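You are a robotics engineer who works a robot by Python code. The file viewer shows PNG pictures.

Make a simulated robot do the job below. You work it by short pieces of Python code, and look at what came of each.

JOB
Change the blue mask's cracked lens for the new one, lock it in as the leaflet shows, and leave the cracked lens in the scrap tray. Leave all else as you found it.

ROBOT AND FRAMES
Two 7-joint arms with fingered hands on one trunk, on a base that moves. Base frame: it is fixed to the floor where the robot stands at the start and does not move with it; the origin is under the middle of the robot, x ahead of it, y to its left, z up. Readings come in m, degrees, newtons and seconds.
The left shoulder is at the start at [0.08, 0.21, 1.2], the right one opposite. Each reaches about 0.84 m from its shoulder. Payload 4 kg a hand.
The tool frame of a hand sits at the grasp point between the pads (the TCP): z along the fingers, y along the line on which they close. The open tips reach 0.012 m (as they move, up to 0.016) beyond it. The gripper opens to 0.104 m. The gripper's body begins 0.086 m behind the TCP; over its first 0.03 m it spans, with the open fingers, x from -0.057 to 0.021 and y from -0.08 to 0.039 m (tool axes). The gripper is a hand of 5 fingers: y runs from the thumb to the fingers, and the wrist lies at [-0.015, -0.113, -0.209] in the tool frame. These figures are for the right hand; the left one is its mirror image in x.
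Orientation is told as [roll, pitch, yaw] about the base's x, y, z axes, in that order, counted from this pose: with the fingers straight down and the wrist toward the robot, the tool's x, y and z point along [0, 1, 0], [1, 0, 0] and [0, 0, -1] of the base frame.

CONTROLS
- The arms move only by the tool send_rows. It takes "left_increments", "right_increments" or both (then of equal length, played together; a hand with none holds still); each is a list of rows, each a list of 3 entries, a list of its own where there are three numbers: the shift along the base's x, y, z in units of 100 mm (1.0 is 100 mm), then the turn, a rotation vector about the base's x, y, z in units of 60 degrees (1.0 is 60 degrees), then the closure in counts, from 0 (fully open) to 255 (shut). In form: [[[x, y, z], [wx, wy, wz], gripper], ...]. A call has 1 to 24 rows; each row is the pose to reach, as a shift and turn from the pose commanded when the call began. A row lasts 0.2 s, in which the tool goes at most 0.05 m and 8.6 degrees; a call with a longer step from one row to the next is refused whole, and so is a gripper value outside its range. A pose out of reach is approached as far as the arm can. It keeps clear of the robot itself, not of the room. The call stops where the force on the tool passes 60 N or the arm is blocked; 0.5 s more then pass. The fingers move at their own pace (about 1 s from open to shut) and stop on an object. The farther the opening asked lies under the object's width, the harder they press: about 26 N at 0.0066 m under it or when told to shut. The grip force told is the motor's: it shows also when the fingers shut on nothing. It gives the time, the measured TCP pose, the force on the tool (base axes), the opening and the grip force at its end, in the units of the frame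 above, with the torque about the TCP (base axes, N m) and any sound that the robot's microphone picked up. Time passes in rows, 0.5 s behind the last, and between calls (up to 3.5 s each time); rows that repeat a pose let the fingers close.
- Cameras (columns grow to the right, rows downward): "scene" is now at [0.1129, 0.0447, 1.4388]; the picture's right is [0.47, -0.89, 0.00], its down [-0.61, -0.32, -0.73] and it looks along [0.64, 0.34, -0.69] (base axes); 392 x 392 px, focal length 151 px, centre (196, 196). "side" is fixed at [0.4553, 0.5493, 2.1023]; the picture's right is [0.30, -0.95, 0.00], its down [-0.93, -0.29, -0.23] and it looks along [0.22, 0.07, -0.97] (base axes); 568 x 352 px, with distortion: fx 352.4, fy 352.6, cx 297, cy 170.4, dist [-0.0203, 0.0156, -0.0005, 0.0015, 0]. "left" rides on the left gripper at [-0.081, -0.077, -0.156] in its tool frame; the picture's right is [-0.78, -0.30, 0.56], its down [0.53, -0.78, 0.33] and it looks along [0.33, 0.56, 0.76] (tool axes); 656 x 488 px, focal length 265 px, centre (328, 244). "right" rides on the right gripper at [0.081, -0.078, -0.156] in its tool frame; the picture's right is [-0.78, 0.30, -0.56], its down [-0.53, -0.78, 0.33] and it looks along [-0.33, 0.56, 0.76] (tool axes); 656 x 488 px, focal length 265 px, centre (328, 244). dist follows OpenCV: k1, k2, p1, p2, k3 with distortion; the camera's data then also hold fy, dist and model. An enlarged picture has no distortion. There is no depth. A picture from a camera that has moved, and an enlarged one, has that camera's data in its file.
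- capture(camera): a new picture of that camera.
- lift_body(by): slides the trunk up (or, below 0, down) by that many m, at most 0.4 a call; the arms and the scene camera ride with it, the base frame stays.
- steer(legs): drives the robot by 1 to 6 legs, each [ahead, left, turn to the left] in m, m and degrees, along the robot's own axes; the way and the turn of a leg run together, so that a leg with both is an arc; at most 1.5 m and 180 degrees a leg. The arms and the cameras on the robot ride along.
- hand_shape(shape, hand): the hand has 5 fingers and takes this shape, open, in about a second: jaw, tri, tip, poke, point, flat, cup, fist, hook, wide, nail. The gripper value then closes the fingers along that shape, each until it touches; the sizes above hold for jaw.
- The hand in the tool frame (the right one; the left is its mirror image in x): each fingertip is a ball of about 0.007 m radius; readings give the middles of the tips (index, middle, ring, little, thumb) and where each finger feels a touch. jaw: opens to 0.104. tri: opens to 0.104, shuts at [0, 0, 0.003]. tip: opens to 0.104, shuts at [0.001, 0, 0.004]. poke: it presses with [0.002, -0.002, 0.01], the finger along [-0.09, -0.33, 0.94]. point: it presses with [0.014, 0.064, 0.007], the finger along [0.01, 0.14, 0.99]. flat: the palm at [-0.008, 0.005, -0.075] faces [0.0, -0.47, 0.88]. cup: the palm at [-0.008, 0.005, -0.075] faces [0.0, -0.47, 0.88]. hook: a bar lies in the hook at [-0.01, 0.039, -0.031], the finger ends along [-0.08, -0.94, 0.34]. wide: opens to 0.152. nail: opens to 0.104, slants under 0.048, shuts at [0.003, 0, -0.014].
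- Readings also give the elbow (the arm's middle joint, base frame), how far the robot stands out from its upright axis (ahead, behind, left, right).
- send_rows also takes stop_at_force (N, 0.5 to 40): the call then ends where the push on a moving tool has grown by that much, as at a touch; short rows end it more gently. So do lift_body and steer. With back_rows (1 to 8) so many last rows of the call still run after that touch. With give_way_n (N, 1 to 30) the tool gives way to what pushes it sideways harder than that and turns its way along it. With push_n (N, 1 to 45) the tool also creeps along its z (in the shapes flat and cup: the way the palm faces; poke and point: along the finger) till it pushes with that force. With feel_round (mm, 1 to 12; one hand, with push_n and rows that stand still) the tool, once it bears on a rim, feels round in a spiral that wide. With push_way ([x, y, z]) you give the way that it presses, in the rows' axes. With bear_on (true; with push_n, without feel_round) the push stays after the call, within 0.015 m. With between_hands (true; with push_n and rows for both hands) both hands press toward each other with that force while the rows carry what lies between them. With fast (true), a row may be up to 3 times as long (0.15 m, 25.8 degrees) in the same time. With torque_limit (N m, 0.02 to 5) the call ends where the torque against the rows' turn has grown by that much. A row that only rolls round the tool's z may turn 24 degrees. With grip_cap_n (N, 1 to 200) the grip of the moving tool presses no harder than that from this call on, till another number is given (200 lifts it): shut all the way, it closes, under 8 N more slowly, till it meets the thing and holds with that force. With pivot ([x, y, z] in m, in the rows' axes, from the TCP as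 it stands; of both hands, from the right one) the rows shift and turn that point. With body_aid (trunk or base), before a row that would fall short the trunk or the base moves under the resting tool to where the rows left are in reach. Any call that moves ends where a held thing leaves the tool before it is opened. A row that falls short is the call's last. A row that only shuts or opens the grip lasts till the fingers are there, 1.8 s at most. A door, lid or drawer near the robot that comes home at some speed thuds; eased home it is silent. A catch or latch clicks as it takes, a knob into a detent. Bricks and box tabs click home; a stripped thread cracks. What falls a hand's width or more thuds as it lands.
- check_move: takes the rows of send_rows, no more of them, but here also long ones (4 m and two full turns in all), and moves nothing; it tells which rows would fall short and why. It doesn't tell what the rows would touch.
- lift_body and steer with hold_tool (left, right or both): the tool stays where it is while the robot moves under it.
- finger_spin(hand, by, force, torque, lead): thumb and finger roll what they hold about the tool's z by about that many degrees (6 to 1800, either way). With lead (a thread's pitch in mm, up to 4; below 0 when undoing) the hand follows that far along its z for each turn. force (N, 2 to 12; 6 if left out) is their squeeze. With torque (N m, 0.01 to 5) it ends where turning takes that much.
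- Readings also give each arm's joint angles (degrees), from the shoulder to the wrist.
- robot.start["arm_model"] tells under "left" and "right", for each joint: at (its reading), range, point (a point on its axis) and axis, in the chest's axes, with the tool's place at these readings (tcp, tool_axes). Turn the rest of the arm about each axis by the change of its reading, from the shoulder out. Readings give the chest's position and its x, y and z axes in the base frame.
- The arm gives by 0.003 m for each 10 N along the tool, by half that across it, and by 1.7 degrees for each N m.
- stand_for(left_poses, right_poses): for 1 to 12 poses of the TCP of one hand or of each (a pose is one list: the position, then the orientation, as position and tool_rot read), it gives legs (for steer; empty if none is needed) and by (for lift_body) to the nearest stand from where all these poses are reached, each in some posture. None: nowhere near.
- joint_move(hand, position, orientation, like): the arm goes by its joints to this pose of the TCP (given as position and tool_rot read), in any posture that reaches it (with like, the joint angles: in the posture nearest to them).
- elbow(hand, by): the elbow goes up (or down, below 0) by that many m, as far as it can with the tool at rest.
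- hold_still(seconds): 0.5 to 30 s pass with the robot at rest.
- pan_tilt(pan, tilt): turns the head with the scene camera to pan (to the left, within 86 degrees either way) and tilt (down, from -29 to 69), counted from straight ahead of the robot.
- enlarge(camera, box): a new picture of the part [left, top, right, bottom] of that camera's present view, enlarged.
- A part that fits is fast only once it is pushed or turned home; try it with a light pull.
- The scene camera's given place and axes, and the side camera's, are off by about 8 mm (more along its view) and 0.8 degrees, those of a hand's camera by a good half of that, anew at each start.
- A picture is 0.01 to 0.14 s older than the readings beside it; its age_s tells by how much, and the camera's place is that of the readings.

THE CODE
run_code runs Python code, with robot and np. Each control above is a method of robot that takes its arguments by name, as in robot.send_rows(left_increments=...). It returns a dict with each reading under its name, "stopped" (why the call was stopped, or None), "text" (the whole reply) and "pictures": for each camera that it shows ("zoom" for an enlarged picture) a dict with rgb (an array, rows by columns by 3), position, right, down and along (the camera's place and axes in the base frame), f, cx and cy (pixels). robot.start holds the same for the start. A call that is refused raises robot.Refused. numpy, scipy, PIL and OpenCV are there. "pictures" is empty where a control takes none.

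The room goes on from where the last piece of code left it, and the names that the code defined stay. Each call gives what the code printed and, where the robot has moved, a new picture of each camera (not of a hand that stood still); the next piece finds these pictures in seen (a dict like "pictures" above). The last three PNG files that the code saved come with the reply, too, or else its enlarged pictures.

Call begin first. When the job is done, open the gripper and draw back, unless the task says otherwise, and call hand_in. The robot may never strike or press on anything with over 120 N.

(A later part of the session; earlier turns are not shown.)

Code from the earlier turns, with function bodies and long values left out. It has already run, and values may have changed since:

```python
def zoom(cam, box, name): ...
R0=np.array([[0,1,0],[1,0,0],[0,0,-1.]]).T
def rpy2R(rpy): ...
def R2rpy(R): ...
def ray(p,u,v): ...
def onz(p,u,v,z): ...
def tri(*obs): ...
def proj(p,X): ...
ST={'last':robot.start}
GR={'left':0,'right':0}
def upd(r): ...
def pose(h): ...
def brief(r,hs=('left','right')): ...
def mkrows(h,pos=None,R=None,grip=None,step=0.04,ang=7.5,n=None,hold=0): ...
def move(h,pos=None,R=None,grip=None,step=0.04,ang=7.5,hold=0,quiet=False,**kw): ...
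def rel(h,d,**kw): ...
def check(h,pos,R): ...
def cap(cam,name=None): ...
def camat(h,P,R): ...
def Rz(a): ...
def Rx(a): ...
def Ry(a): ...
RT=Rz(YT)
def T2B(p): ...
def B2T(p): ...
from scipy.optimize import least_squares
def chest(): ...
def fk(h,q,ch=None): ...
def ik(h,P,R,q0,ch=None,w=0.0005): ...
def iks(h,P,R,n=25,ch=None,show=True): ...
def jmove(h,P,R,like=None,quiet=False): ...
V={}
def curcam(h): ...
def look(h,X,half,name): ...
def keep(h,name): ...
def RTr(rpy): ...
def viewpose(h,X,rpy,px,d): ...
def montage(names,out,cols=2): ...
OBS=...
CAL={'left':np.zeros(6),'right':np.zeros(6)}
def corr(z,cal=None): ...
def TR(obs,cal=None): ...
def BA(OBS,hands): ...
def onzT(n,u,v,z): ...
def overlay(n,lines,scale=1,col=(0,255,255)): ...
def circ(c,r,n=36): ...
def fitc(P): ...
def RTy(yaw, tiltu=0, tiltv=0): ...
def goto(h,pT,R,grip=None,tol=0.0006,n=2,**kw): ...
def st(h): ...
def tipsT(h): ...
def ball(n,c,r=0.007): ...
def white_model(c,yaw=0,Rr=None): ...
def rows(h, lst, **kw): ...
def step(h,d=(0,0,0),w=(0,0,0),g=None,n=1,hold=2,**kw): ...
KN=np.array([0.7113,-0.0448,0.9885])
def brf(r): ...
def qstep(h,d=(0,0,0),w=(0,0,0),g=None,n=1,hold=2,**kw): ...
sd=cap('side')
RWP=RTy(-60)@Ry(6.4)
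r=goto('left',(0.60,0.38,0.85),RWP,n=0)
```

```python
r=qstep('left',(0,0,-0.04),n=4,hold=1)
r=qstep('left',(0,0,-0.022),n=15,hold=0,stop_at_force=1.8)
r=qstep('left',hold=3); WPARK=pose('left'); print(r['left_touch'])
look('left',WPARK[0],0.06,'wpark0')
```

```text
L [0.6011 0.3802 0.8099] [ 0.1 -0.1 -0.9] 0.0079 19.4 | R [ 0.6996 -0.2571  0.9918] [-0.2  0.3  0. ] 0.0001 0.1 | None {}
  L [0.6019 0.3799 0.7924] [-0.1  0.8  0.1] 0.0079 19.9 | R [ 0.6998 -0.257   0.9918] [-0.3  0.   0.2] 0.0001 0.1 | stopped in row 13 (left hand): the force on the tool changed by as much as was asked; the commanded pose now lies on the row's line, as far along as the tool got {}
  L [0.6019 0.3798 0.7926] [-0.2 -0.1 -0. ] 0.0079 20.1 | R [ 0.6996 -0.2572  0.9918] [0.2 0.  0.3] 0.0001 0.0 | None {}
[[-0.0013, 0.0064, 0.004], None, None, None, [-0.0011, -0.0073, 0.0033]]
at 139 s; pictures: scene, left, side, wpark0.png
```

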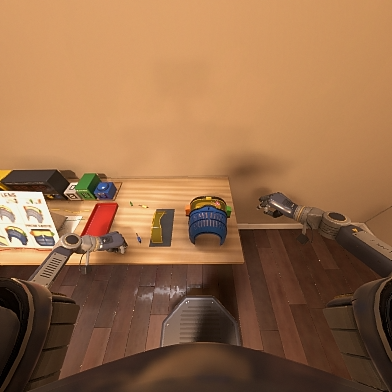

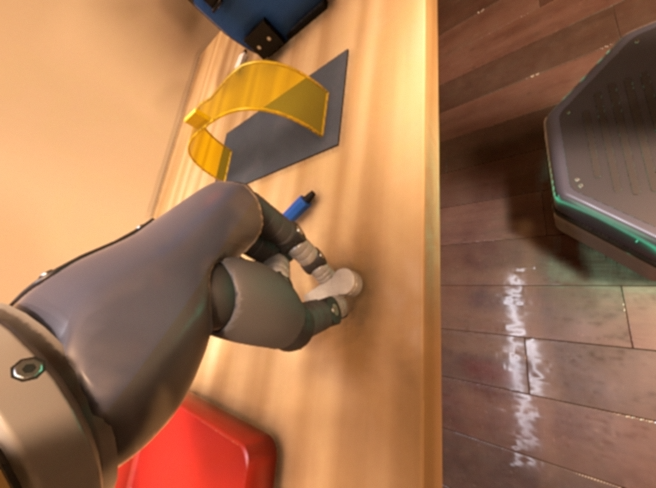

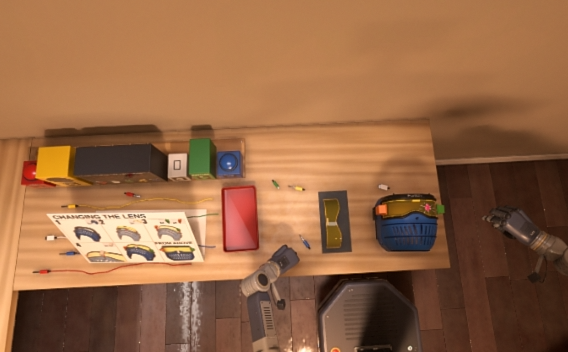

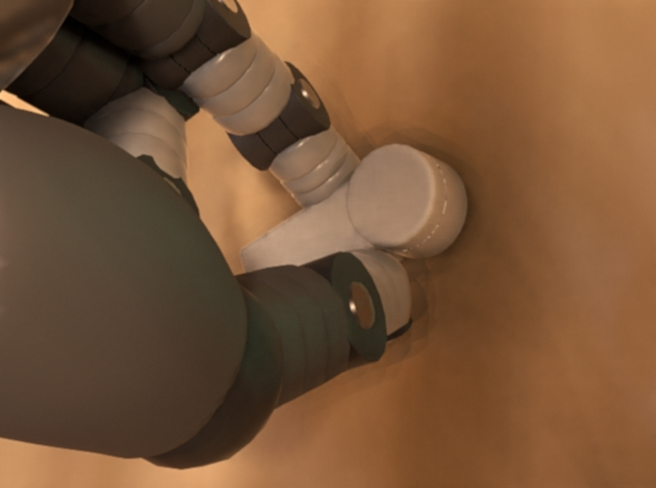

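```python
for i in range(5):
    r=qstep('left',(0,0,-0.0008),hold=3)
    if r['left_mean force'][2]>1.0: break
WPARK=pose('left'); print(r['left_touch'])
look('left',WPARK[0],0.06,'wpark0')
```

```text
L [0.6019 0.3798 0.7921] [0.1 0.4 2.8] 0.0079 20.6 | R [ 0.6996 -0.2573  0.9918] [-0.1 -0.  -0. ] 0.0001 0.0 | None {}
[[-0.0026, 0.0067, 0.0034], None, None, None, [-0.0003, -0.0061, 0.0036]]
at 140 s; pictures: scene, side, wpark0.png
```

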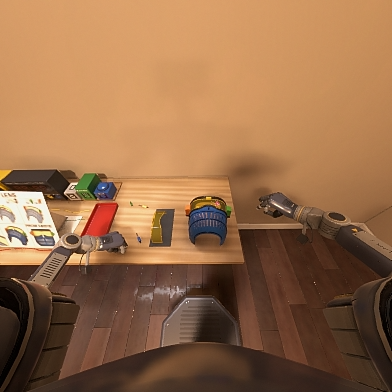

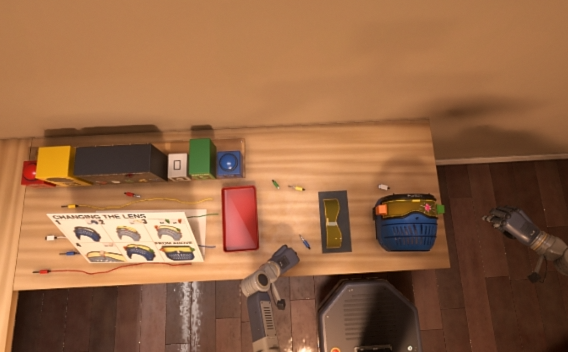

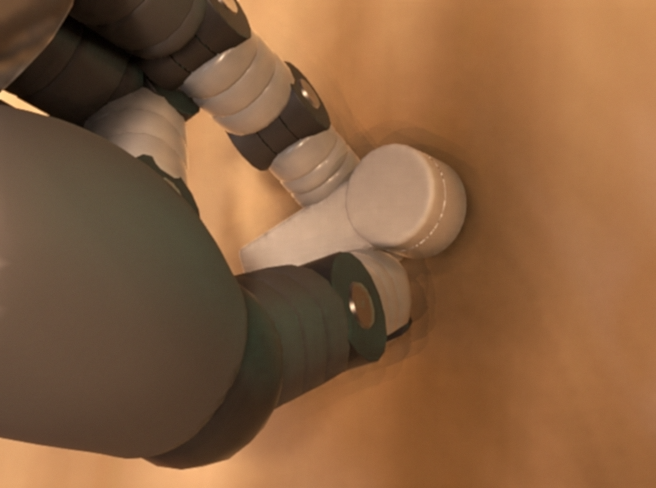

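```python
r=qstep('left',(0,0,0.0005),hold=1)
r=rows('left',[((0,0,0),(0,0,0),g) for g in (235,225,215,205,195,180,180)])
look('left',WPARK[0],0.06,'wpark1')
r=qstep('left',(0,0,0.05),n=5,hold=1)
look('left',WPARK[0],0.06,'wpark2')
```

```text
L [0.6017 0.3802 0.7922] [ 0.5 -0.6  2.4] 0.008 20.1 | R [ 0.6997 -0.2572  0.9918] [ 0.7 -0.5  0.5] 0.0001 0.0 | None {}
left T [0.6016 0.3805 0.7919] rpyT [  6.5   0.2 -59.8] F [-0.1 -0.4  0.9] Tq [ 0.    0.   -0.01] open 0.0324 gf 0.1 stop None q [96.3, 48.7, -103.2, 72.9, 91.4, -56.7, -92.0]
  L [0.5994 0.3813 0.8422] [-0.1  0.7 -0.2] 0.0328 0.1 | R [ 0.6995 -0.2572  0.9919] [-0.6  0.4 -0.5] 0.0001 0.1 | None {}
at 144 s; pictures: scene, left, side, wpark1.png, wpark2.png
```

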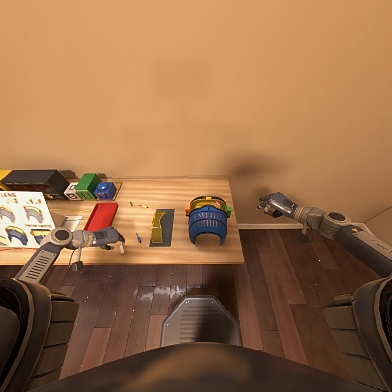

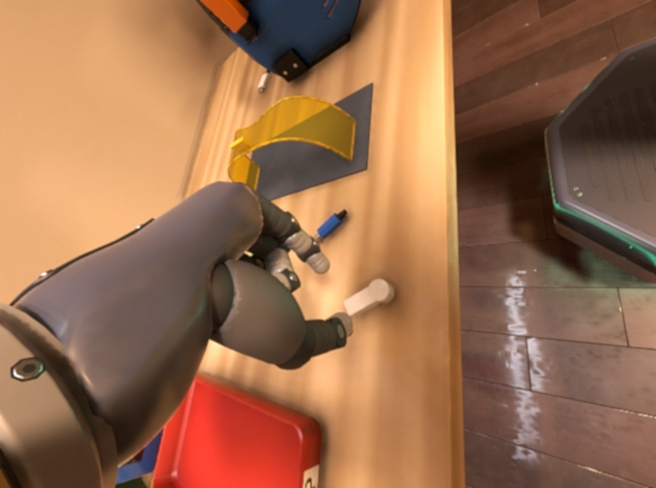

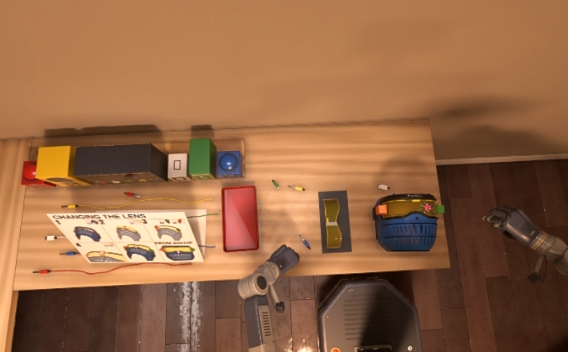

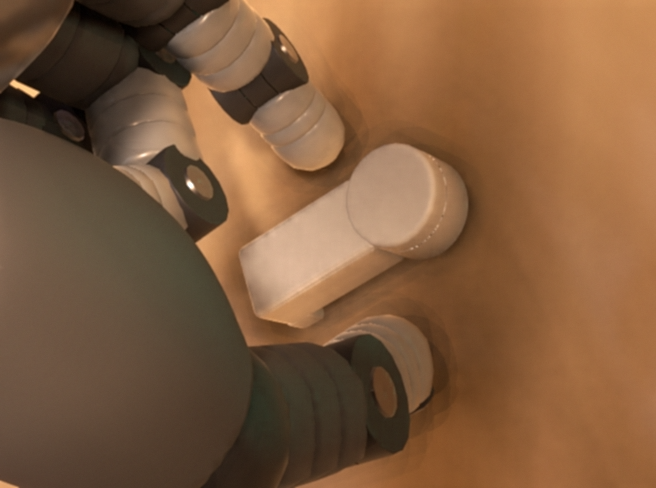

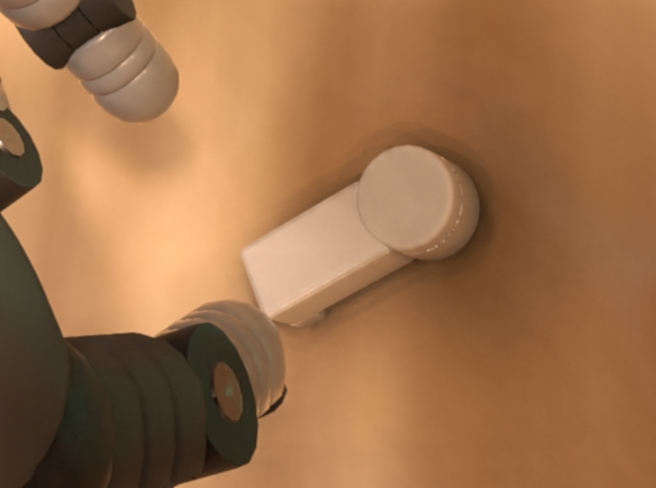

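```python
for k,o in {'lip near bottom outer':{'l1o':(398,336),'l2o':(463,295),'l3o':(491,243)},'lip near bottom inner':{'l1o':(428,323),'l2o':(478,280)},'lip near top inner':{'l1o':(442,253),'l2o':(512,89)},
 'block bottom inner near':{'l1o':(404,340),'l2o':(440,355)},'sock flange near':{'l1o':(332,388),'l2o':(373,480),'l3o':(529,434)},'frame corner near':{'l2o':(560,338),'l3o':(596,243)},'frame corner far':{'l2o':(212,278),'l3o':(238,360)},
 'lens corner far':{'l3o':(259,309),'l2o':(250,262)}}.items():
    X,e=TR(o); print(k,B2T(X),e)
M0=(np.array([0.7045,-0.0420,0]),-0.26)
MK=[np.array([0.7108,-0.0449,0]),-3.6]
def m2t(p,mk=None):
    mk=MK if mk is None else mk; return mk[0]+Rz(mk[1])@np.array(p,float)
def t2m(p,mk=None):
    mk=MK if mk is None else mk; return Rz(mk[1]).T@(np.array(p,float)-mk[0])
MP={k:t2m(B2T(TR(o)[0]),M0) for k,o in OBS.items()}
for k,v in MP.items(): print(k,v)
def RM(yaw=0,tilt=0): return RT@Rz(MK[1])@Rx(tilt)@rpy2R((0,0,yaw))
for p,R in [(m2t((0.0355,0.102,0.92)),RM(0,-50)),((0.76,0.39,0.80),RTy(0,30)),((0.76,0.39,0.80),RT@Rz(-30)@Rx(30)@R0)]:
    print('cam',B2T(camat('left',T2B(p),R)['position'])); check('left',T2B(p),R)
```

```text
lip near bottom outer [0.7234 0.056  0.9018] [0.0003, 0.0006, 0.0003]
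lip near bottom inner [0.7236 0.0507 0.8997] [0.0002, 0.0002]
lip near top inner [0.7229 0.0432 0.934 ] [0.0002, 0.0002]
block bottom inner near [0.7271 0.0558 0.8853] [0.0, 0.0]
sock flange near [0.7301 0.0725 0.868 ] [0.0001, 0.0005, 0.0004]
frame corner near [0.7095 0.0511 0.8884] [0.0003, 0.0003]
frame corner far [0.7741 0.051  0.8897] [0.0, 0.0]
lens corner far [0.7637 0.0537 0.9016] [0.0016, 0.0016]
g_if [ 0.0479 -0.0893  0.9367]
g_of [ 0.048  -0.1103  0.9312]
g_on [ 0.0224 -0.1102  0.9304]
g_in [ 0.0227 -0.0891  0.9363]
g_bon [ 0.0233 -0.11    0.8832]
g_bof [ 0.0482 -0.1102  0.8837]
g_lof [ 0.0523 -0.0889  0.9366]
w_fl [0.0325 0.0068 0.9877]
w_fr [ 0.0323 -0.0063  0.9878]
o_if [0.0481 0.0896 0.936 ]
o_in [0.0225 0.0898 0.9363]
o_of [0.048  0.1101 0.9302]
o_on [0.0228 0.1101 0.9307]
o_bon [0.0226 0.1109 0.8839]
o_bof [0.0486 0.1098 0.8828]
o_lof [0.0522 0.0895 0.9363]
o_lon [0.0182 0.0896 0.9362]
t_fl [0.0587 0.0125 0.9839]
t_nl [0.0546 0.0126 0.9833]
t_fr [ 0.0585 -0.0112  0.9844]
t_nr [ 0.0546 -0.0114  0.9835]
cam [0.6792 0.1253 1.0835]
every row is in reach
left fingertips at the last pose, as now bent (base frame): [[0.708, 0.325, 0.918], [0.669, 0.359, 0.944], [0.661, 0.375, 0.937], [0.656, 0.386, 0.933], [0.664, 0.312, 0.918]]
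cam [0.6823 0.2405 0.8932]
every row is in reach
left fingertips at the last pose, as now bent (base frame): [[0.593, 0.647, 0.797], [0.574, 0.62, 0.845], [0.567, 0.628, 0.861], [0.564, 0.634, 0.872], [0.55, 0.63, 0.798]]
cam [0.6179 0.2994 0.8932]
every row is in reach
left fingertips at the last pose, as now bent (base frame): [[0.595, 0.635, 0.797], [0.565, 0.621, 0.845], [0.564, 0.632, 0.861], [0.564, 0.638, 0.872], [0.549, 0.642, 0.798]]
at 144 s; pictures: scene, side
```

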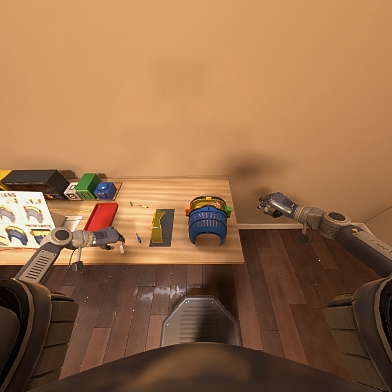

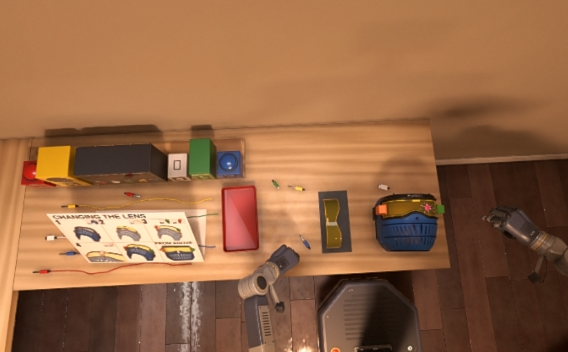

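```python
def clip_model(side,mk=None,dz=0,F=None):
    s=side; f=(lambda x,y,z: m2t((x,s*y,z+dz),mk)) if F is None else F
    a,b=0.0226,0.0482; Ls=[]
    for x in (a,b): Ls.append([f(x,0.0895,0.9363),f(x,0.1102,0.9305),f(x,0.1102,0.8835),f(x,0.098,0.8835)])
    for y,z in ((0.1102,0.9305),(0.1102,0.8835)): Ls.append([f(a,y,z),f(b,y,z)])
    Ls.append([f(0.0183,0.0895,0.9363),f(0.0523,0.0895,0.9363),f(0.0523,0.0852,0.9345),f(0.0183,0.0852,0.9345),f(0.0183,0.0895,0.9363)])
    return Ls
def tab_model(mk=None,dz=0):
    f=lambda x,y,z:m2t((x,y,z+dz),mk)
    return [[f(0.0543,0.012,0.9838),f(0.0589,0.012,0.9838),f(0.0589,-0.012,0.9838),f(0.0543,-0.012,0.9838),f(0.0543,0.012,0.9838)]]
def post_model(mk=None): return [circ(m2t((0,0,0.9827),mk),0.003)]
OG=np.array([0.0354,0.1035,0.921])
def tcp_for(h,gpT,R,off=0.0033): return np.array(gpT)-B2T(R[:,2])*off
r=goto('left',(0.66,0.30,1.0),RTy(-20),n=0,grip=140)
R=RM(0,-50); p=tcp_for('left',m2t(OG),R)
r=goto('left',p-B2T(R[:,2])*0.09,R,n=0)
r=goto('left',p-B2T(R[:,2])*0.04,R,n=0)
look('left',T2B(m2t((0.03,0.10,0.915))),0.07,'a'); look('left',T2B(m2t((0.03,0.0,0.98))),0.07,'b'); look('right',T2B(m2t((0.035,-0.10,0.915))),0.07,'c'); look('right',T2B(m2t((0.03,0.0,0.98))),0.07,'d')
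def maskov(names,out='m1.png',extra=[]):
    montage([overlay(n,clip_model(1)+clip_model(-1)+tab_model()+post_model()+extra) for n in names],out)
maskov('abcd')
```

```text
left T [0.6628 0.2976 0.9996] rpyT [  0.1  -0.3 -20.3] F [-0.4 -0.5 -0.7] Tq [-0.04 -0.02  0.02] open 0.0464 gf 0.0 stop None q [87.2, 62.2, -90.5, 110.8, 62.6, -61.8, 1.3]
left T [0.7553 0.1295 0.9824] rpyT [-50.1   0.5  -3.4] F [-0.7  0.2  0. ] Tq [ 0.03 -0.01 -0.01] open 0.0464 gf 0.1 stop None q [64.2, 42.6, -80.0, 86.2, 81.9, -47.2, 15.2]
left T [0.7544 0.0894 0.949 ] rpyT [-50.   -0.2  -3.4] F [ 0.1  0.3 -0.6] Tq [ 0.   -0.05  0.04] open 0.0464 gf 0.0 stop None q [60.5, 38.8, -82.9, 84.1, 77.3, -40.8, 16.0]
at 149 s; pictures: scene, left, side, c.png, d.png, m1.png
```

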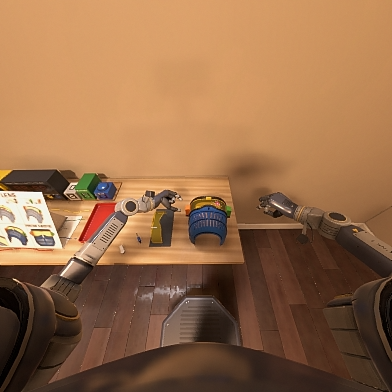

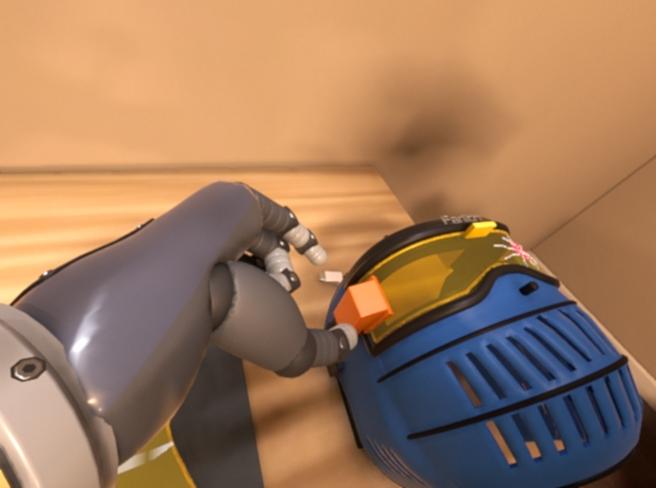

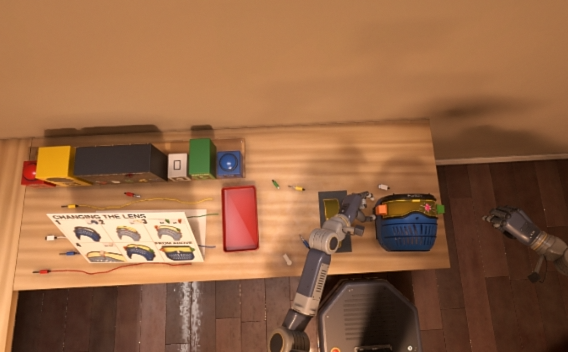

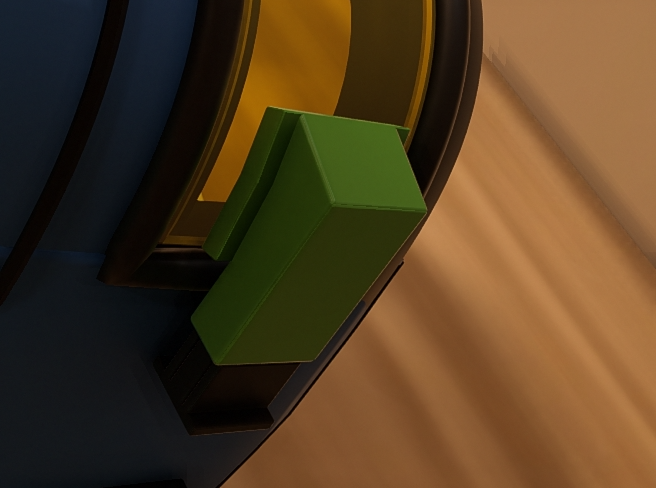

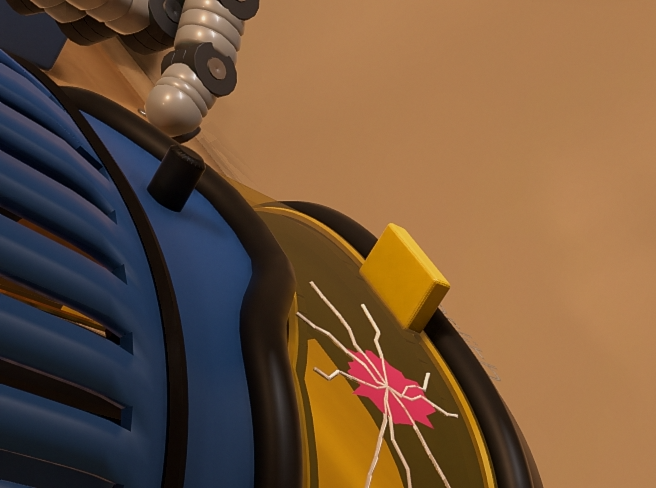

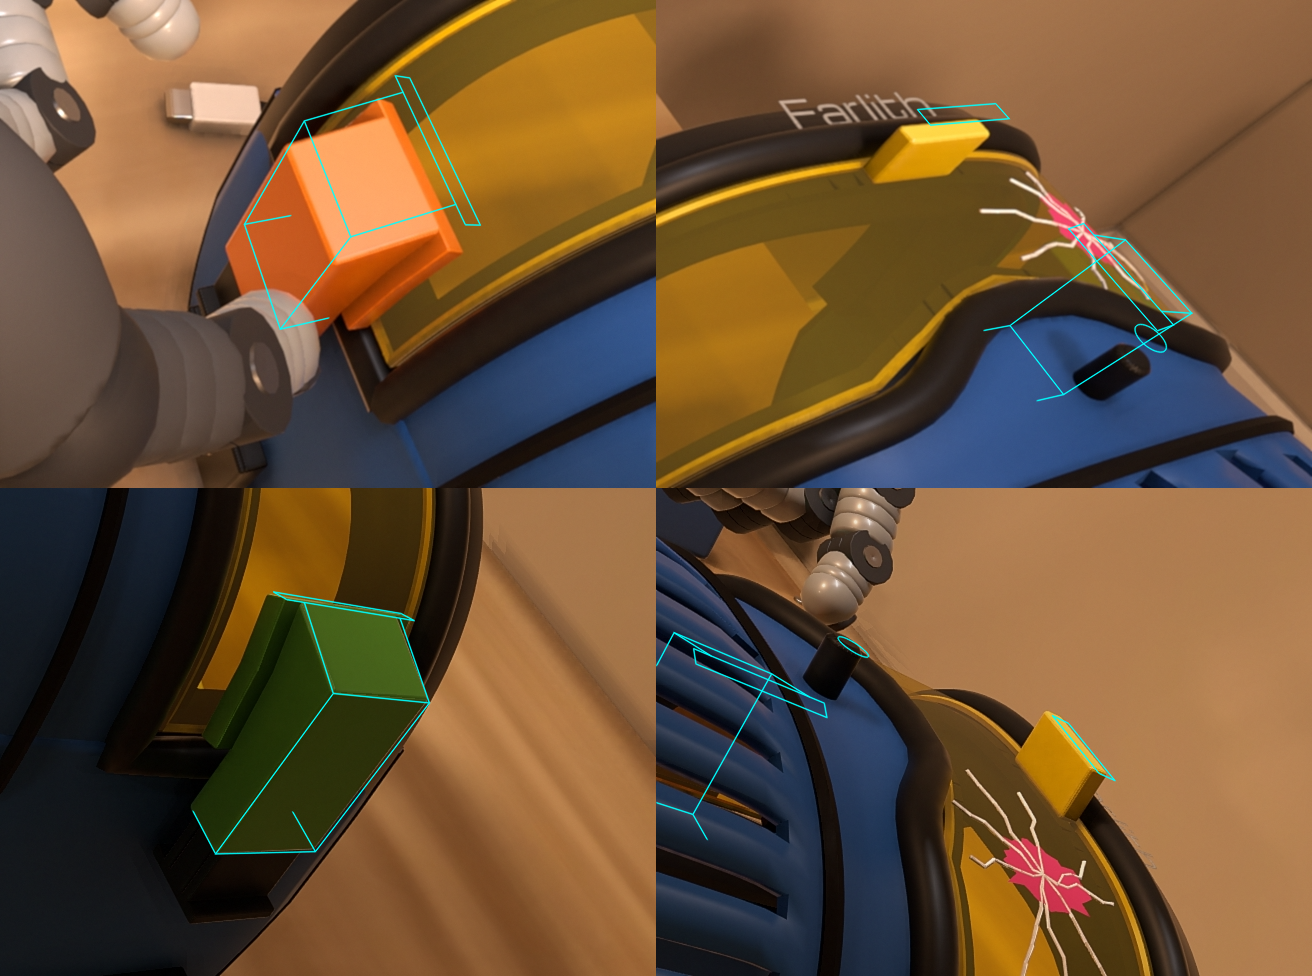

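```python
for a,b in zip('abcd',('e2a','e2b','e2c','e2d')): V[b]=V[a]
V['e2a']['tips']=ST['last']['left_fingertips']
# observations: (view, point, u, v, epoch)
OB=[(n,k,*uv,0) for k,o in OBS.items() for n,uv in o.items()]
def addobs(n,ep,d):
    for k,uv in d.items(): OB.append((n,k,*uv,ep))
addobs('e2a',1,dict(o_of=(287,147),o_on=(335,264),o_if=(384,115),o_in=(439,232),o_lof=(378,100),o_lon=(446,252),o_bof=(226,246)))
addobs('e2b',1,dict(t_fl=(245,126),t_fr=(323,119),t_nr=(333,135),post=(478,356)))
addobs('e2c',1,dict(g_in=(300,113),g_if=(397,126),g_of=(427,210),g_on=(332,206),g_bon=(216,365),g_bof=(313,362),g_lof=(410,130)))
addobs('e2d',1,dict(t_nl=(389,222),t_fl=(403,226),t_nr=(437,280),t_fr=(450,286),post=(187,156)))
addobs('wp_r',1,dict(post=(210,257),t_nl=(432,334),t_fl=(445,338),t_nr=(483,397),t_fr=(497,402)))
addobs('wp_l',1,dict(post=(433,213)))
addobs('wg_l',1,dict(knob=(388,196),w_fr=(236,255)))
addobs('wg_r',1,dict(knob=(241,215),t_nr=(521,319),t_fr=(535,324)))
addobs('r1w',0,dict(knob=(256,306))); addobs('l1w',0,dict(knob=(474,333))); addobs('r2w',0,dict(knob=(207,239))); addobs('l3w',0,dict(knob=(510,131)))
addobs('l1n',-1,dict(clFL=(206,75))); addobs('l2n',-1,dict(clFL=(116,247),clFR=(241,77))); addobs('l3n',-1,dict(clFL=(124,404),clFR=(117,185)))
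TIPOB=[('e2a',V['e2a']['tips'][0],(165,22)),('wpark1',[-0.0005,0.0232,0.0037],(310,135)),('wpark2',[-0.0005,0.0232,0.0037],(135,80))]
PTS={k:v.copy() for k,v in MP.items()}; PTS.update(post=np.array([0,0,0.9827]),knob=np.array([0,0,0.9885]),clFL=np.array([0.8462,0.2544,0.785]),clFR=np.array([0.8463,0.1452,0.785]))
EP={0:np.array([0.7045,-0.042,-0.26]),1:np.array([0.7108,-0.0449,-3.6])}
def GBA(verbose=True):
    from scipy.sparse import lil_matrix
    pk=sorted({o[1] for o in OB}); eps=sorted({o[4] for o in OB if o[4]>=0})
    key=lambda n:(V[n]['cam'],)+tuple(np.round(V[n]['P'],4))
    vk=sorted({key(o[0]) for o in OB})
    x0=np.r_[CAL['left'],CAL['right'],np.concatenate([EP[e]*[1,1,0.01] for e in eps]),np.concatenate([PTS[k] for k in pk]),np.zeros(6*len(vk))]
    i1=12;i2=i1+3*len(eps);i3=i2+3*len(pk)
    def unpack(x):
        return {'left':x[:6],'right':x[6:12]},{e:x[i1+3*i:i1+3*i+3]*[1,1,100] for i,e in enumerate(eps)},{k:x[i2+3*i:i2+3*i+3] for i,k in enumerate(pk)},{k:x[i3+6*i:i3+6*i+6] for i,k in enumerate(vk)}
    rays={}
    for j,(n,k,u,v,e) in enumerate(OB):
        z=V[n]; o,d=ray(z,u,v); rays[j]=(z['R'].T@(o-z['P']),z['R'].T@d)
    def rv(w):
        K=np.array([[0,-w[2],w[1]],[w[2],0,-w[0]],[-w[1],w[0],0]]); return np.eye(3)+K+K@K/2
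    def res(x,raw=False):
        cal,ep,pt,vn=unpack(x); out=[]
        for j,(n,k,u,v,e) in enumerate(OB):
            z=V[n]; c=cal[z['cam']]; w=vn[key(n)]; R=rv(w[3:])@z['R']
            o=z['P']+w[:3]+R@(rays[j][0]+c[:3]); d=R@rv(c[3:])@rays[j][1]
            if e<0: X=pt[k]
            else:
                a=np.radians(ep[e][2]); p=pt[k]; X=np.array([ep[e][0]+np.cos(a)*p[0]-np.sin(a)*p[1],ep[e][1]+np.sin(a)*p[0]+np.cos(a)*p[1],p[2]])
            q=RT@X-o; out.append((q-d*(d@q))/0.0003)
        if raw: return np.array(out)*0.3
        for n,t,uv in TIPOB:
            z=V[n]; c=cal[z['cam']]; o,d=ray(z,*uv); o=z['R'].T@(o-z['P'])+c[:3]; d=rv(c[3:])@z['R'].T@d; q=np.array(t)-o; out.append((q-d*(d@q))/0.0012)
        for h in cal: out+=[cal[h][:3]/0.003,cal[h][3:]/np.radians(0.3)]
        for k in vk: out+=[vn[k][:3]/0.0008,vn[k][3:]/np.radians(0.12)]
        out.append(np.r_[pt['knob'][:2]/1e-4,(pt['o_on'][0]+pt['o_of'][0]-pt['g_on'][0]-pt['g_of'][0])/1e-4])
        out.append(np.r_[pt['post'][:2]/3e-4,0])
        return np.concatenate(out)
    s=least_squares(res,x0,x_scale=0.001,loss='soft_l1',f_scale=2,max_nfev=12)
    cal,ep,pt,vn=unpack(s.x)
    if verbose:
        for h in cal: print(h,cal[h][:3]*1000,np.degrees(cal[h][3:]))
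        print(ep)
        for k in vk: print(k[0],B2T(np.array(k[1:])),(B2T(vn[k][:3])*1000).round(1),np.degrees(B2T(vn[k][3:])).round(2))
        e=np.linalg.norm(res(s.x,True),axis=1); print('rms',np.sqrt((e**2).mean()),[(OB[j][0],OB[j][1],round(e[j],2)) for j in np.argsort(-e)[:6]])
    return cal,ep,pt
import time; t0=time.time()
cal,ep,pt=GBA(); print(time.time()-t0)
for k,v in pt.items(): print(k,v)
```

```text
left [1.8249 2.2345 6.3698] [-0.1111  0.3042 -0.1213]
right [-2.6332 -2.537   2.0662] [-0.0302  0.0995  0.2956]
{0: array([ 0.7037, -0.0429, -0.2416]), 1: array([ 0.709 , -0.0448, -3.0696])}
left [0.6997 0.3    1.0273] [0.6 0.9 0.4] [ 0.02 -0.    0.03]
left [0.7093 0.1338 1.0696] [-0.7  0.8 -0. ] [-0.    0.02  0.02]
left [0.7544 0.0894 0.949 ] [ 0.6 -1.9  1.3] [ 0.01 -0.05 -0.08]
left [0.8072 0.2086 1.015 ] [ 1.2 -0.   1.1] [-0.02 -0.01 -0.  ]
left [ 0.7236 -0.047   1.0109] [0.4 0.3 0. ] [ 0. -0. -0.]
left [ 0.7247 -0.0454  0.9868] [-0.5  0.4 -0.7] [ 0.  0. -0.]
right [ 0.6204 -0.2395  1.1592] [0.3 0.3 0.5] [-0.04 -0.    0.07]
right [ 0.7089 -0.2013  1.0603] [-0.9 -1.1  0.9] [-0.01  0.01 -0.  ]
right [ 0.7001 -0.2368  1.0199] [-0.  -0.2 -0.8] [-0.02  0.02 -0.  ]
right [ 0.6988 -0.2586  0.9916] [-0.3  0.5  0.4] [ 0.01 -0.01  0.01]
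right [ 0.6996 -0.2575  0.9919] [ 0.4  0.5 -0.1] [ 0.01  0.03 -0.05]
right [ 0.7199 -0.2993  1.0583] [ 0.2 -0.2 -0.5] [ 0.02  0.02 -0.06]
right [ 0.7894 -0.3     0.9321] [-0.4  0.5 -0.1] [-0.01 -0.01  0.  ]
rms 0.3248395549256718 [('r0', 'g_on', np.float64(1.9)), ('wg_r', 't_nr', np.float64(0.86)), ('r2g', 'g_bof', np.float64(0.59)), ('r2w', 't_fl', np.float64(0.55)), ('r1w', 't_fr', np.float64(0.49)), ('l1w', 't_fl', np.float64(0.48))]
20.294641733169556
clFL [0.8463 0.253  0.7851]
clFR [0.8457 0.1441 0.7854]
g_bof [ 0.0484 -0.1103  0.8837]
g_bon [ 0.0234 -0.1104  0.8835]
g_if [ 0.048  -0.0896  0.9366]
g_in [ 0.0229 -0.0894  0.936 ]
g_lof [ 0.0525 -0.0892  0.9362]
g_of [ 0.0482 -0.1102  0.931 ]
g_on [ 0.0229 -0.1103  0.9303]
knob [-0.0001  0.      0.9871]
o_bof [0.0485 0.1107 0.8838]
o_bon [0.0229 0.1106 0.8835]
o_if [0.0484 0.0894 0.9356]
o_in [0.0227 0.0896 0.936 ]
o_lof [0.0524 0.0893 0.9359]
o_lon [0.0185 0.0895 0.9358]
o_of [0.0482 0.1101 0.9302]
o_on [0.0229 0.1101 0.9307]
post [ 0.0002 -0.0001  0.9822]
t_fl [0.0588 0.0122 0.9836]
t_fr [ 0.0588 -0.0116  0.9836]
t_nl [0.0548 0.0122 0.9831]
t_nr [ 0.0549 -0.0117  0.9832]
w_fl [0.0327 0.0068 0.9874]
w_fr [ 0.0326 -0.0063  0.9876]
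at 149 s; pictures: none, as the robot has not moved
```

```python
CAL.update(cal); PTS.update(pt); EP.update(ep); MK=[np.array([ep[1][0],ep[1][1],0]),ep[1][2]]
R=RM(0,-50); p=tcp_for('left',m2t(OG),R); print(p)
hp=m2t((-0.008,0.022,1.005))
r=goto('right',(0.65,-0.17,1.04),RTr((0,-35,10)),n=0)
r=goto('right',hp+[-0.01,-0.02,0.025],RTr((0,-35,5)),n=0)
r=goto('right',hp,RTr((0,-35,5)),n=0,step=0.01,stop_at_force=3)
r=goto('left',p-B2T(R[:,2])*0.015,R,n=0,step=0.01,stop_at_force=3)
def gv(Xm,half=0.06,extra=[],hands=('left',),cams=('left','right','scene')):
    names=[]
    for c,n in zip(cams,'abc'): look(c,T2B(Xm),half,n); names.append(n)
    ims=[]
    for n in names:
        ex=list(extra)
        for h in hands: t=tipsT(h); ex+=[ball(n,t[0]),ball(n,t[4])]
        ims.append(overlay(n,ex))
    montage(ims[:2],'m1.png')
gv(m2t(OG),extra=clip_model(1))
```

```text
[0.7501 0.0592 0.9231]
right T [ 0.6486 -0.1704  1.0387] rpyT [  0.  -34.9   9.7] F [ 0.   0.1 -0.5] Tq [-0.05 -0.02  0.02] open 0.0001 gf 0.0 stop None q [90.2, 60.4, -130.6, 132.7, -28.0, -47.0, 79.1]
right T [ 0.6936 -0.0395  1.0304] rpyT [  0.  -35.    5.3] F [-0.1  0.3 -0.4] Tq [ 0.04 -0.03  0.02] open 0.0001 gf 0.1 stop None q [49.5, 29.1, -105.6, 117.7, -34.1, -70.6, 64.0]
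right T [ 0.7015 -0.0253  1.0047] rpyT [ -0.1 -34.9   4.8] F [-0.8  0.2 -0.1] Tq [-0.01  0.03  0.01] open 0.0001 gf 0.1 stop None q [46.7, 26.7, -104.7, 111.8, -37.8, -68.1, 67.3]
left T [0.75   0.0698 0.9321] rpyT [-49.9  -0.2  -3.5] F [ 0.2  0.8 -0.2] Tq [ 0.01 -0.04  0.  ] open 0.0464 gf 0.0 stop None q [59.0, 36.2, -84.1, 83.4, 74.2, -38.3, 16.9]
at 156 s; pictures: scene, right, left, side, b.png, c.png, m1.png
```

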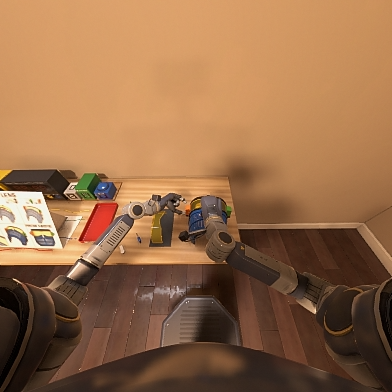

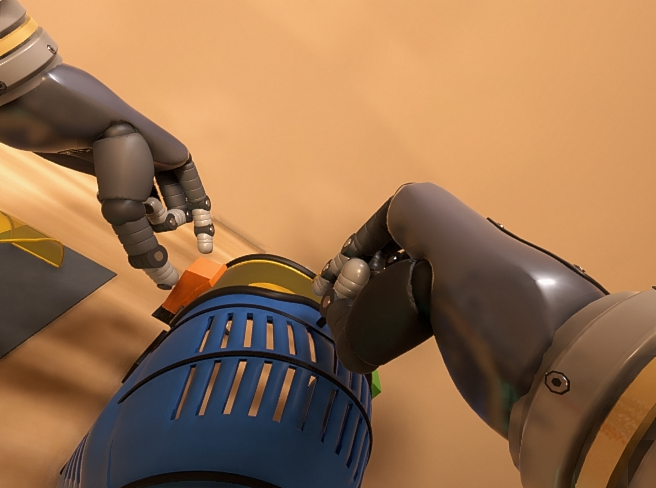

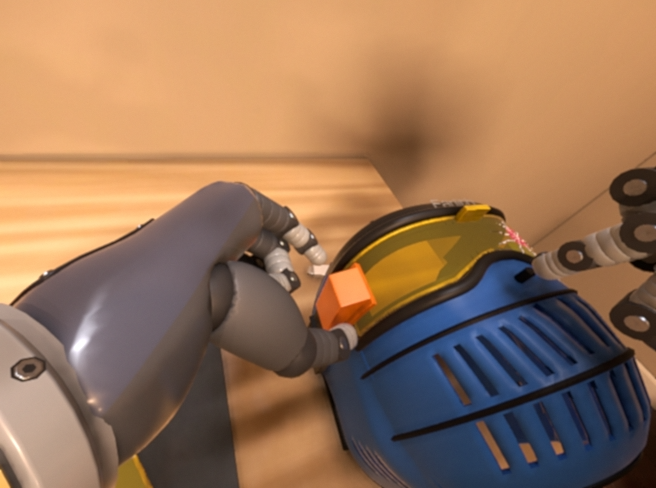

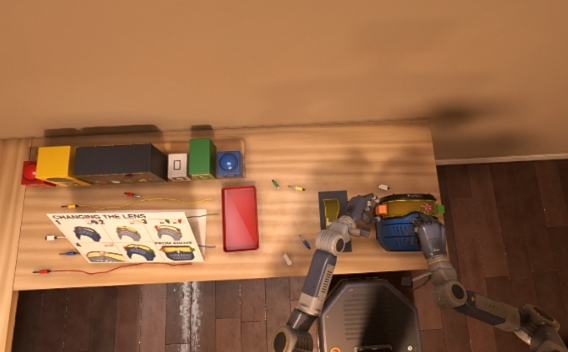

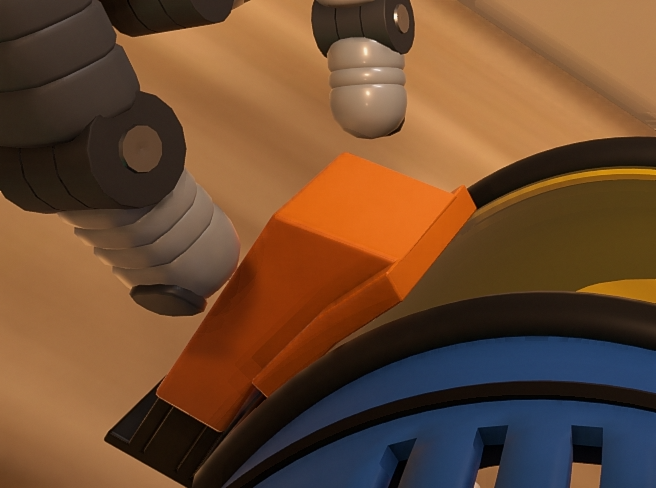

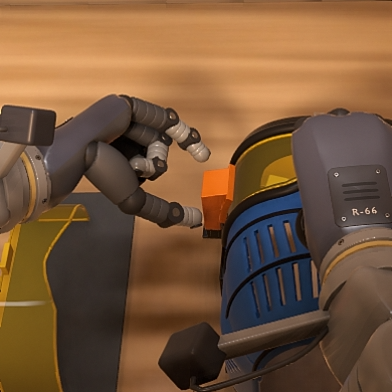

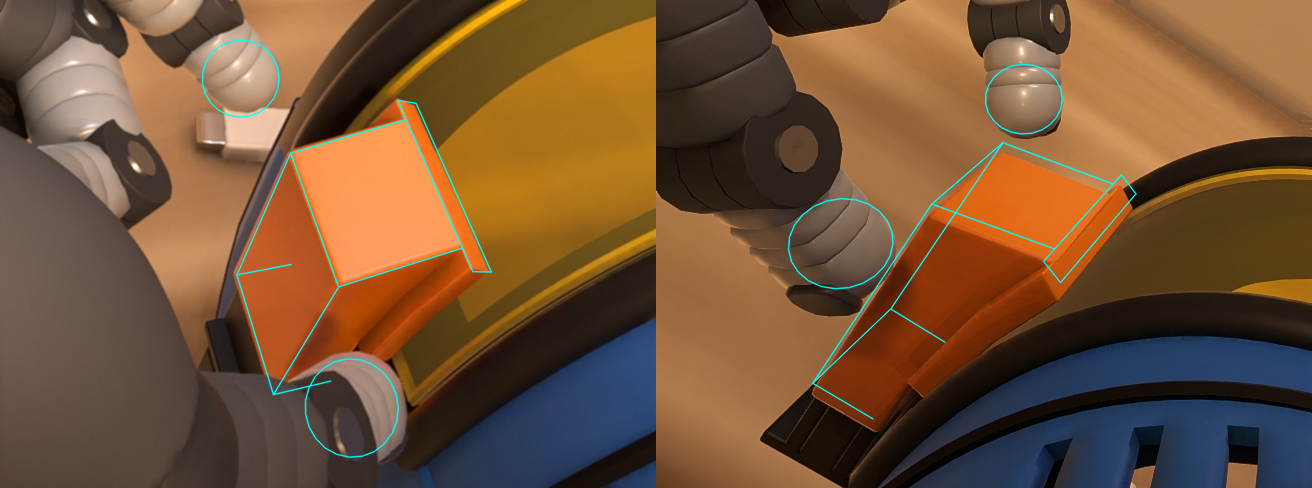

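```python
r=qstep('left',B2T(R[:,2])*0.0145+np.array([0.0,0,0]),n=5,hold=2,stop_at_force=3)
r=qstep('right',(0,0,-0.035),n=14,hold=0,stop_at_force=2.2)
print(r.get('right_touch'),tipsT('right')[0], t2m(tipsT('left')[0]),t2m(tipsT('left')[4]))
gv(m2t(OG),extra=clip_model(1))
```

```text
L [0.7503 0.0589 0.9243] [-0.2 -0.2 -0.4] 0.0464 0.0 | R [ 0.7014 -0.0254  1.0048] [-0.1  0.  -0.3] 0.0001 0.0 | None {}
  L [0.7504 0.059  0.9242] [-0.2 -0.2  0.1] 0.0464 0.0 | R [ 0.7012 -0.0246  0.9814] [0.8 0.8 1.7] 0.0001 0.1 | stopped in row 12 (right hand): the force on the tool changed by as much as was asked; the commanded pose now lies on the row's line, as far along as the tool got {}
[[0.0018, -0.0029, 0.0063], None, None, None, None] [ 0.7033 -0.022   0.9788] [0.0664 0.1034 0.9217] [0.0046 0.1038 0.9223]
at 161 s; pictures: scene, right, left, side, b.png, c.png, m1.png
```

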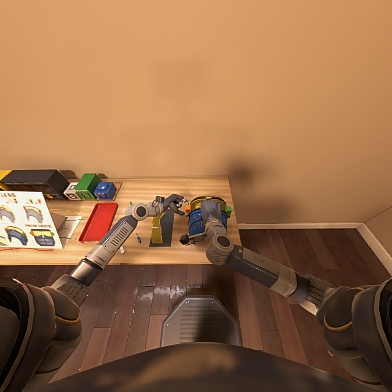

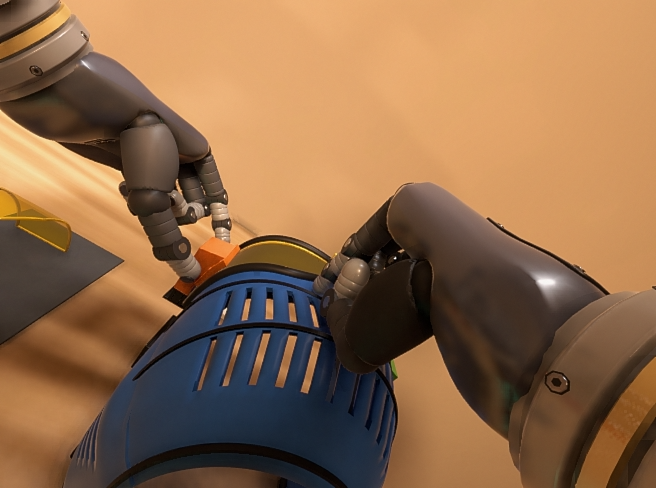

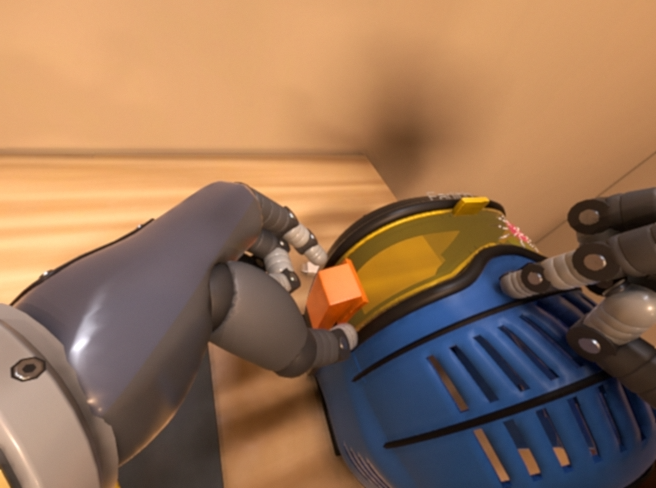

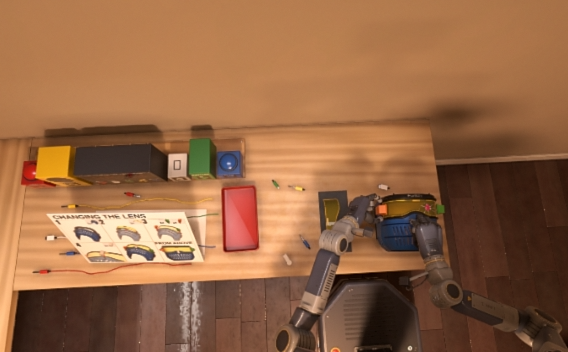

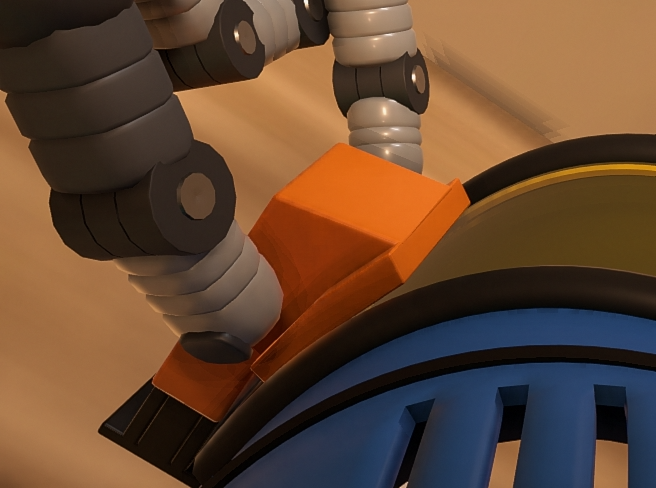

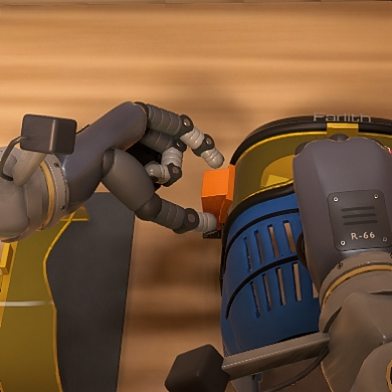

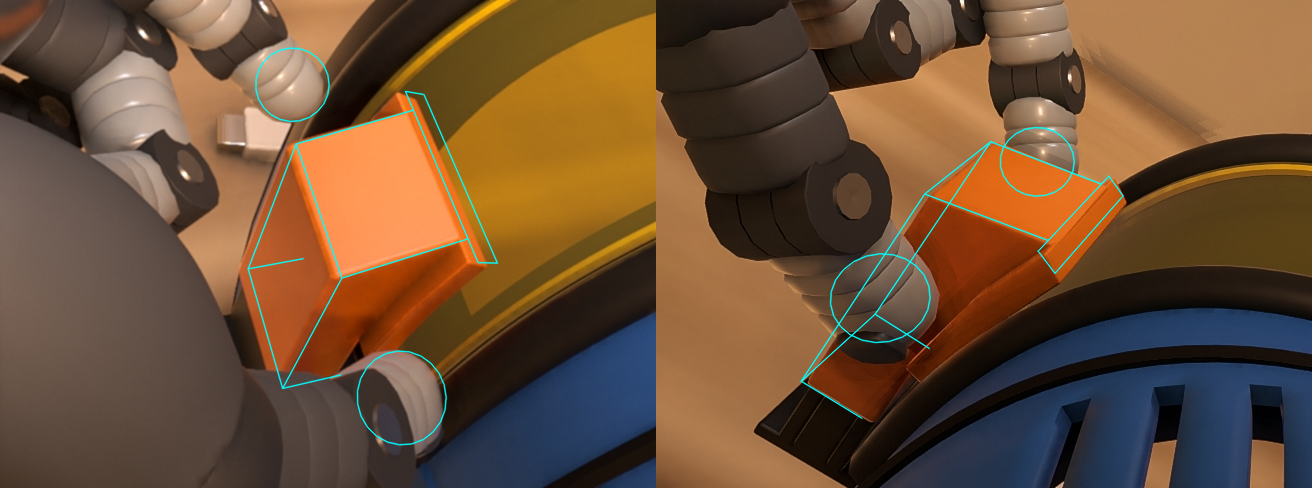

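```python
r=qstep('left',g=255,grip_cap_n=5,hold=3); print(r.get('left_touch'))
if not r['stopped']:
    r=qstep('left',g=255,grip_cap_n=22,hold=3); print(r.get('left_touch'),r['left_fingertips'])
    r=qstep('right',hold=7,push_n=15,push_way=[0,0,-1],bear_on=True)
    r=qstep('left',hold=2)
gv(m2t(OG),extra=clip_model(1))
V['og_l']=V['a'];V['og_r']=V['b']; OGP=pose('left')
```

```text
L [0.7502 0.0589 0.9241] [-0.2  0.   0. ] 0.0234 4.7 | R [ 0.7015 -0.0248  0.9813] [ 0.8 -0.1  1.3] 0.0001 0.0 | None {}
[[-0.0006, 0.0132, 0.0043], None, None, None, [-0.0005, -0.0128, 0.0035]]
  L [0.7504 0.0587 0.9244] [ 0.  -0.1  0. ] 0.0194 22.2 | R [ 0.7016 -0.0249  0.9817] [ 1.3 -0.   2.1] 0.0001 0.1 | None {}
[[-0.0014, 0.0135, 0.0043], None, None, None, [-0.0011, -0.012, 0.0029]] [[-0.0015, 0.0171, 0.0038], [0.0077, -0.0024, -0.0575], [0.0248, -0.0041, -0.0649], [0.0367, -0.0057, -0.0698], [-0.0014, -0.0172, 0.0024]]
  L [0.7502 0.0589 0.9241] [ 2.1 -0.6 -0.3] 0.0193 21.9 | R [ 0.7003 -0.0252  0.9788] [ 0.4  0.4 12.2] 0.0001 0.0 | None {}
   + right_still pressing with : 15
  L [0.7503 0.0589 0.9241] [ 1.8 -0.4 -0. ] 0.0193 21.8 | R [ 0.7006 -0.0253  0.9798] [ 1.6  1.1 15. ] 0.0001 0.0 | None {}
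   + right_still pressing with : 15
at 167 s; pictures: scene, left, side, b.png, c.png, m1.png
```

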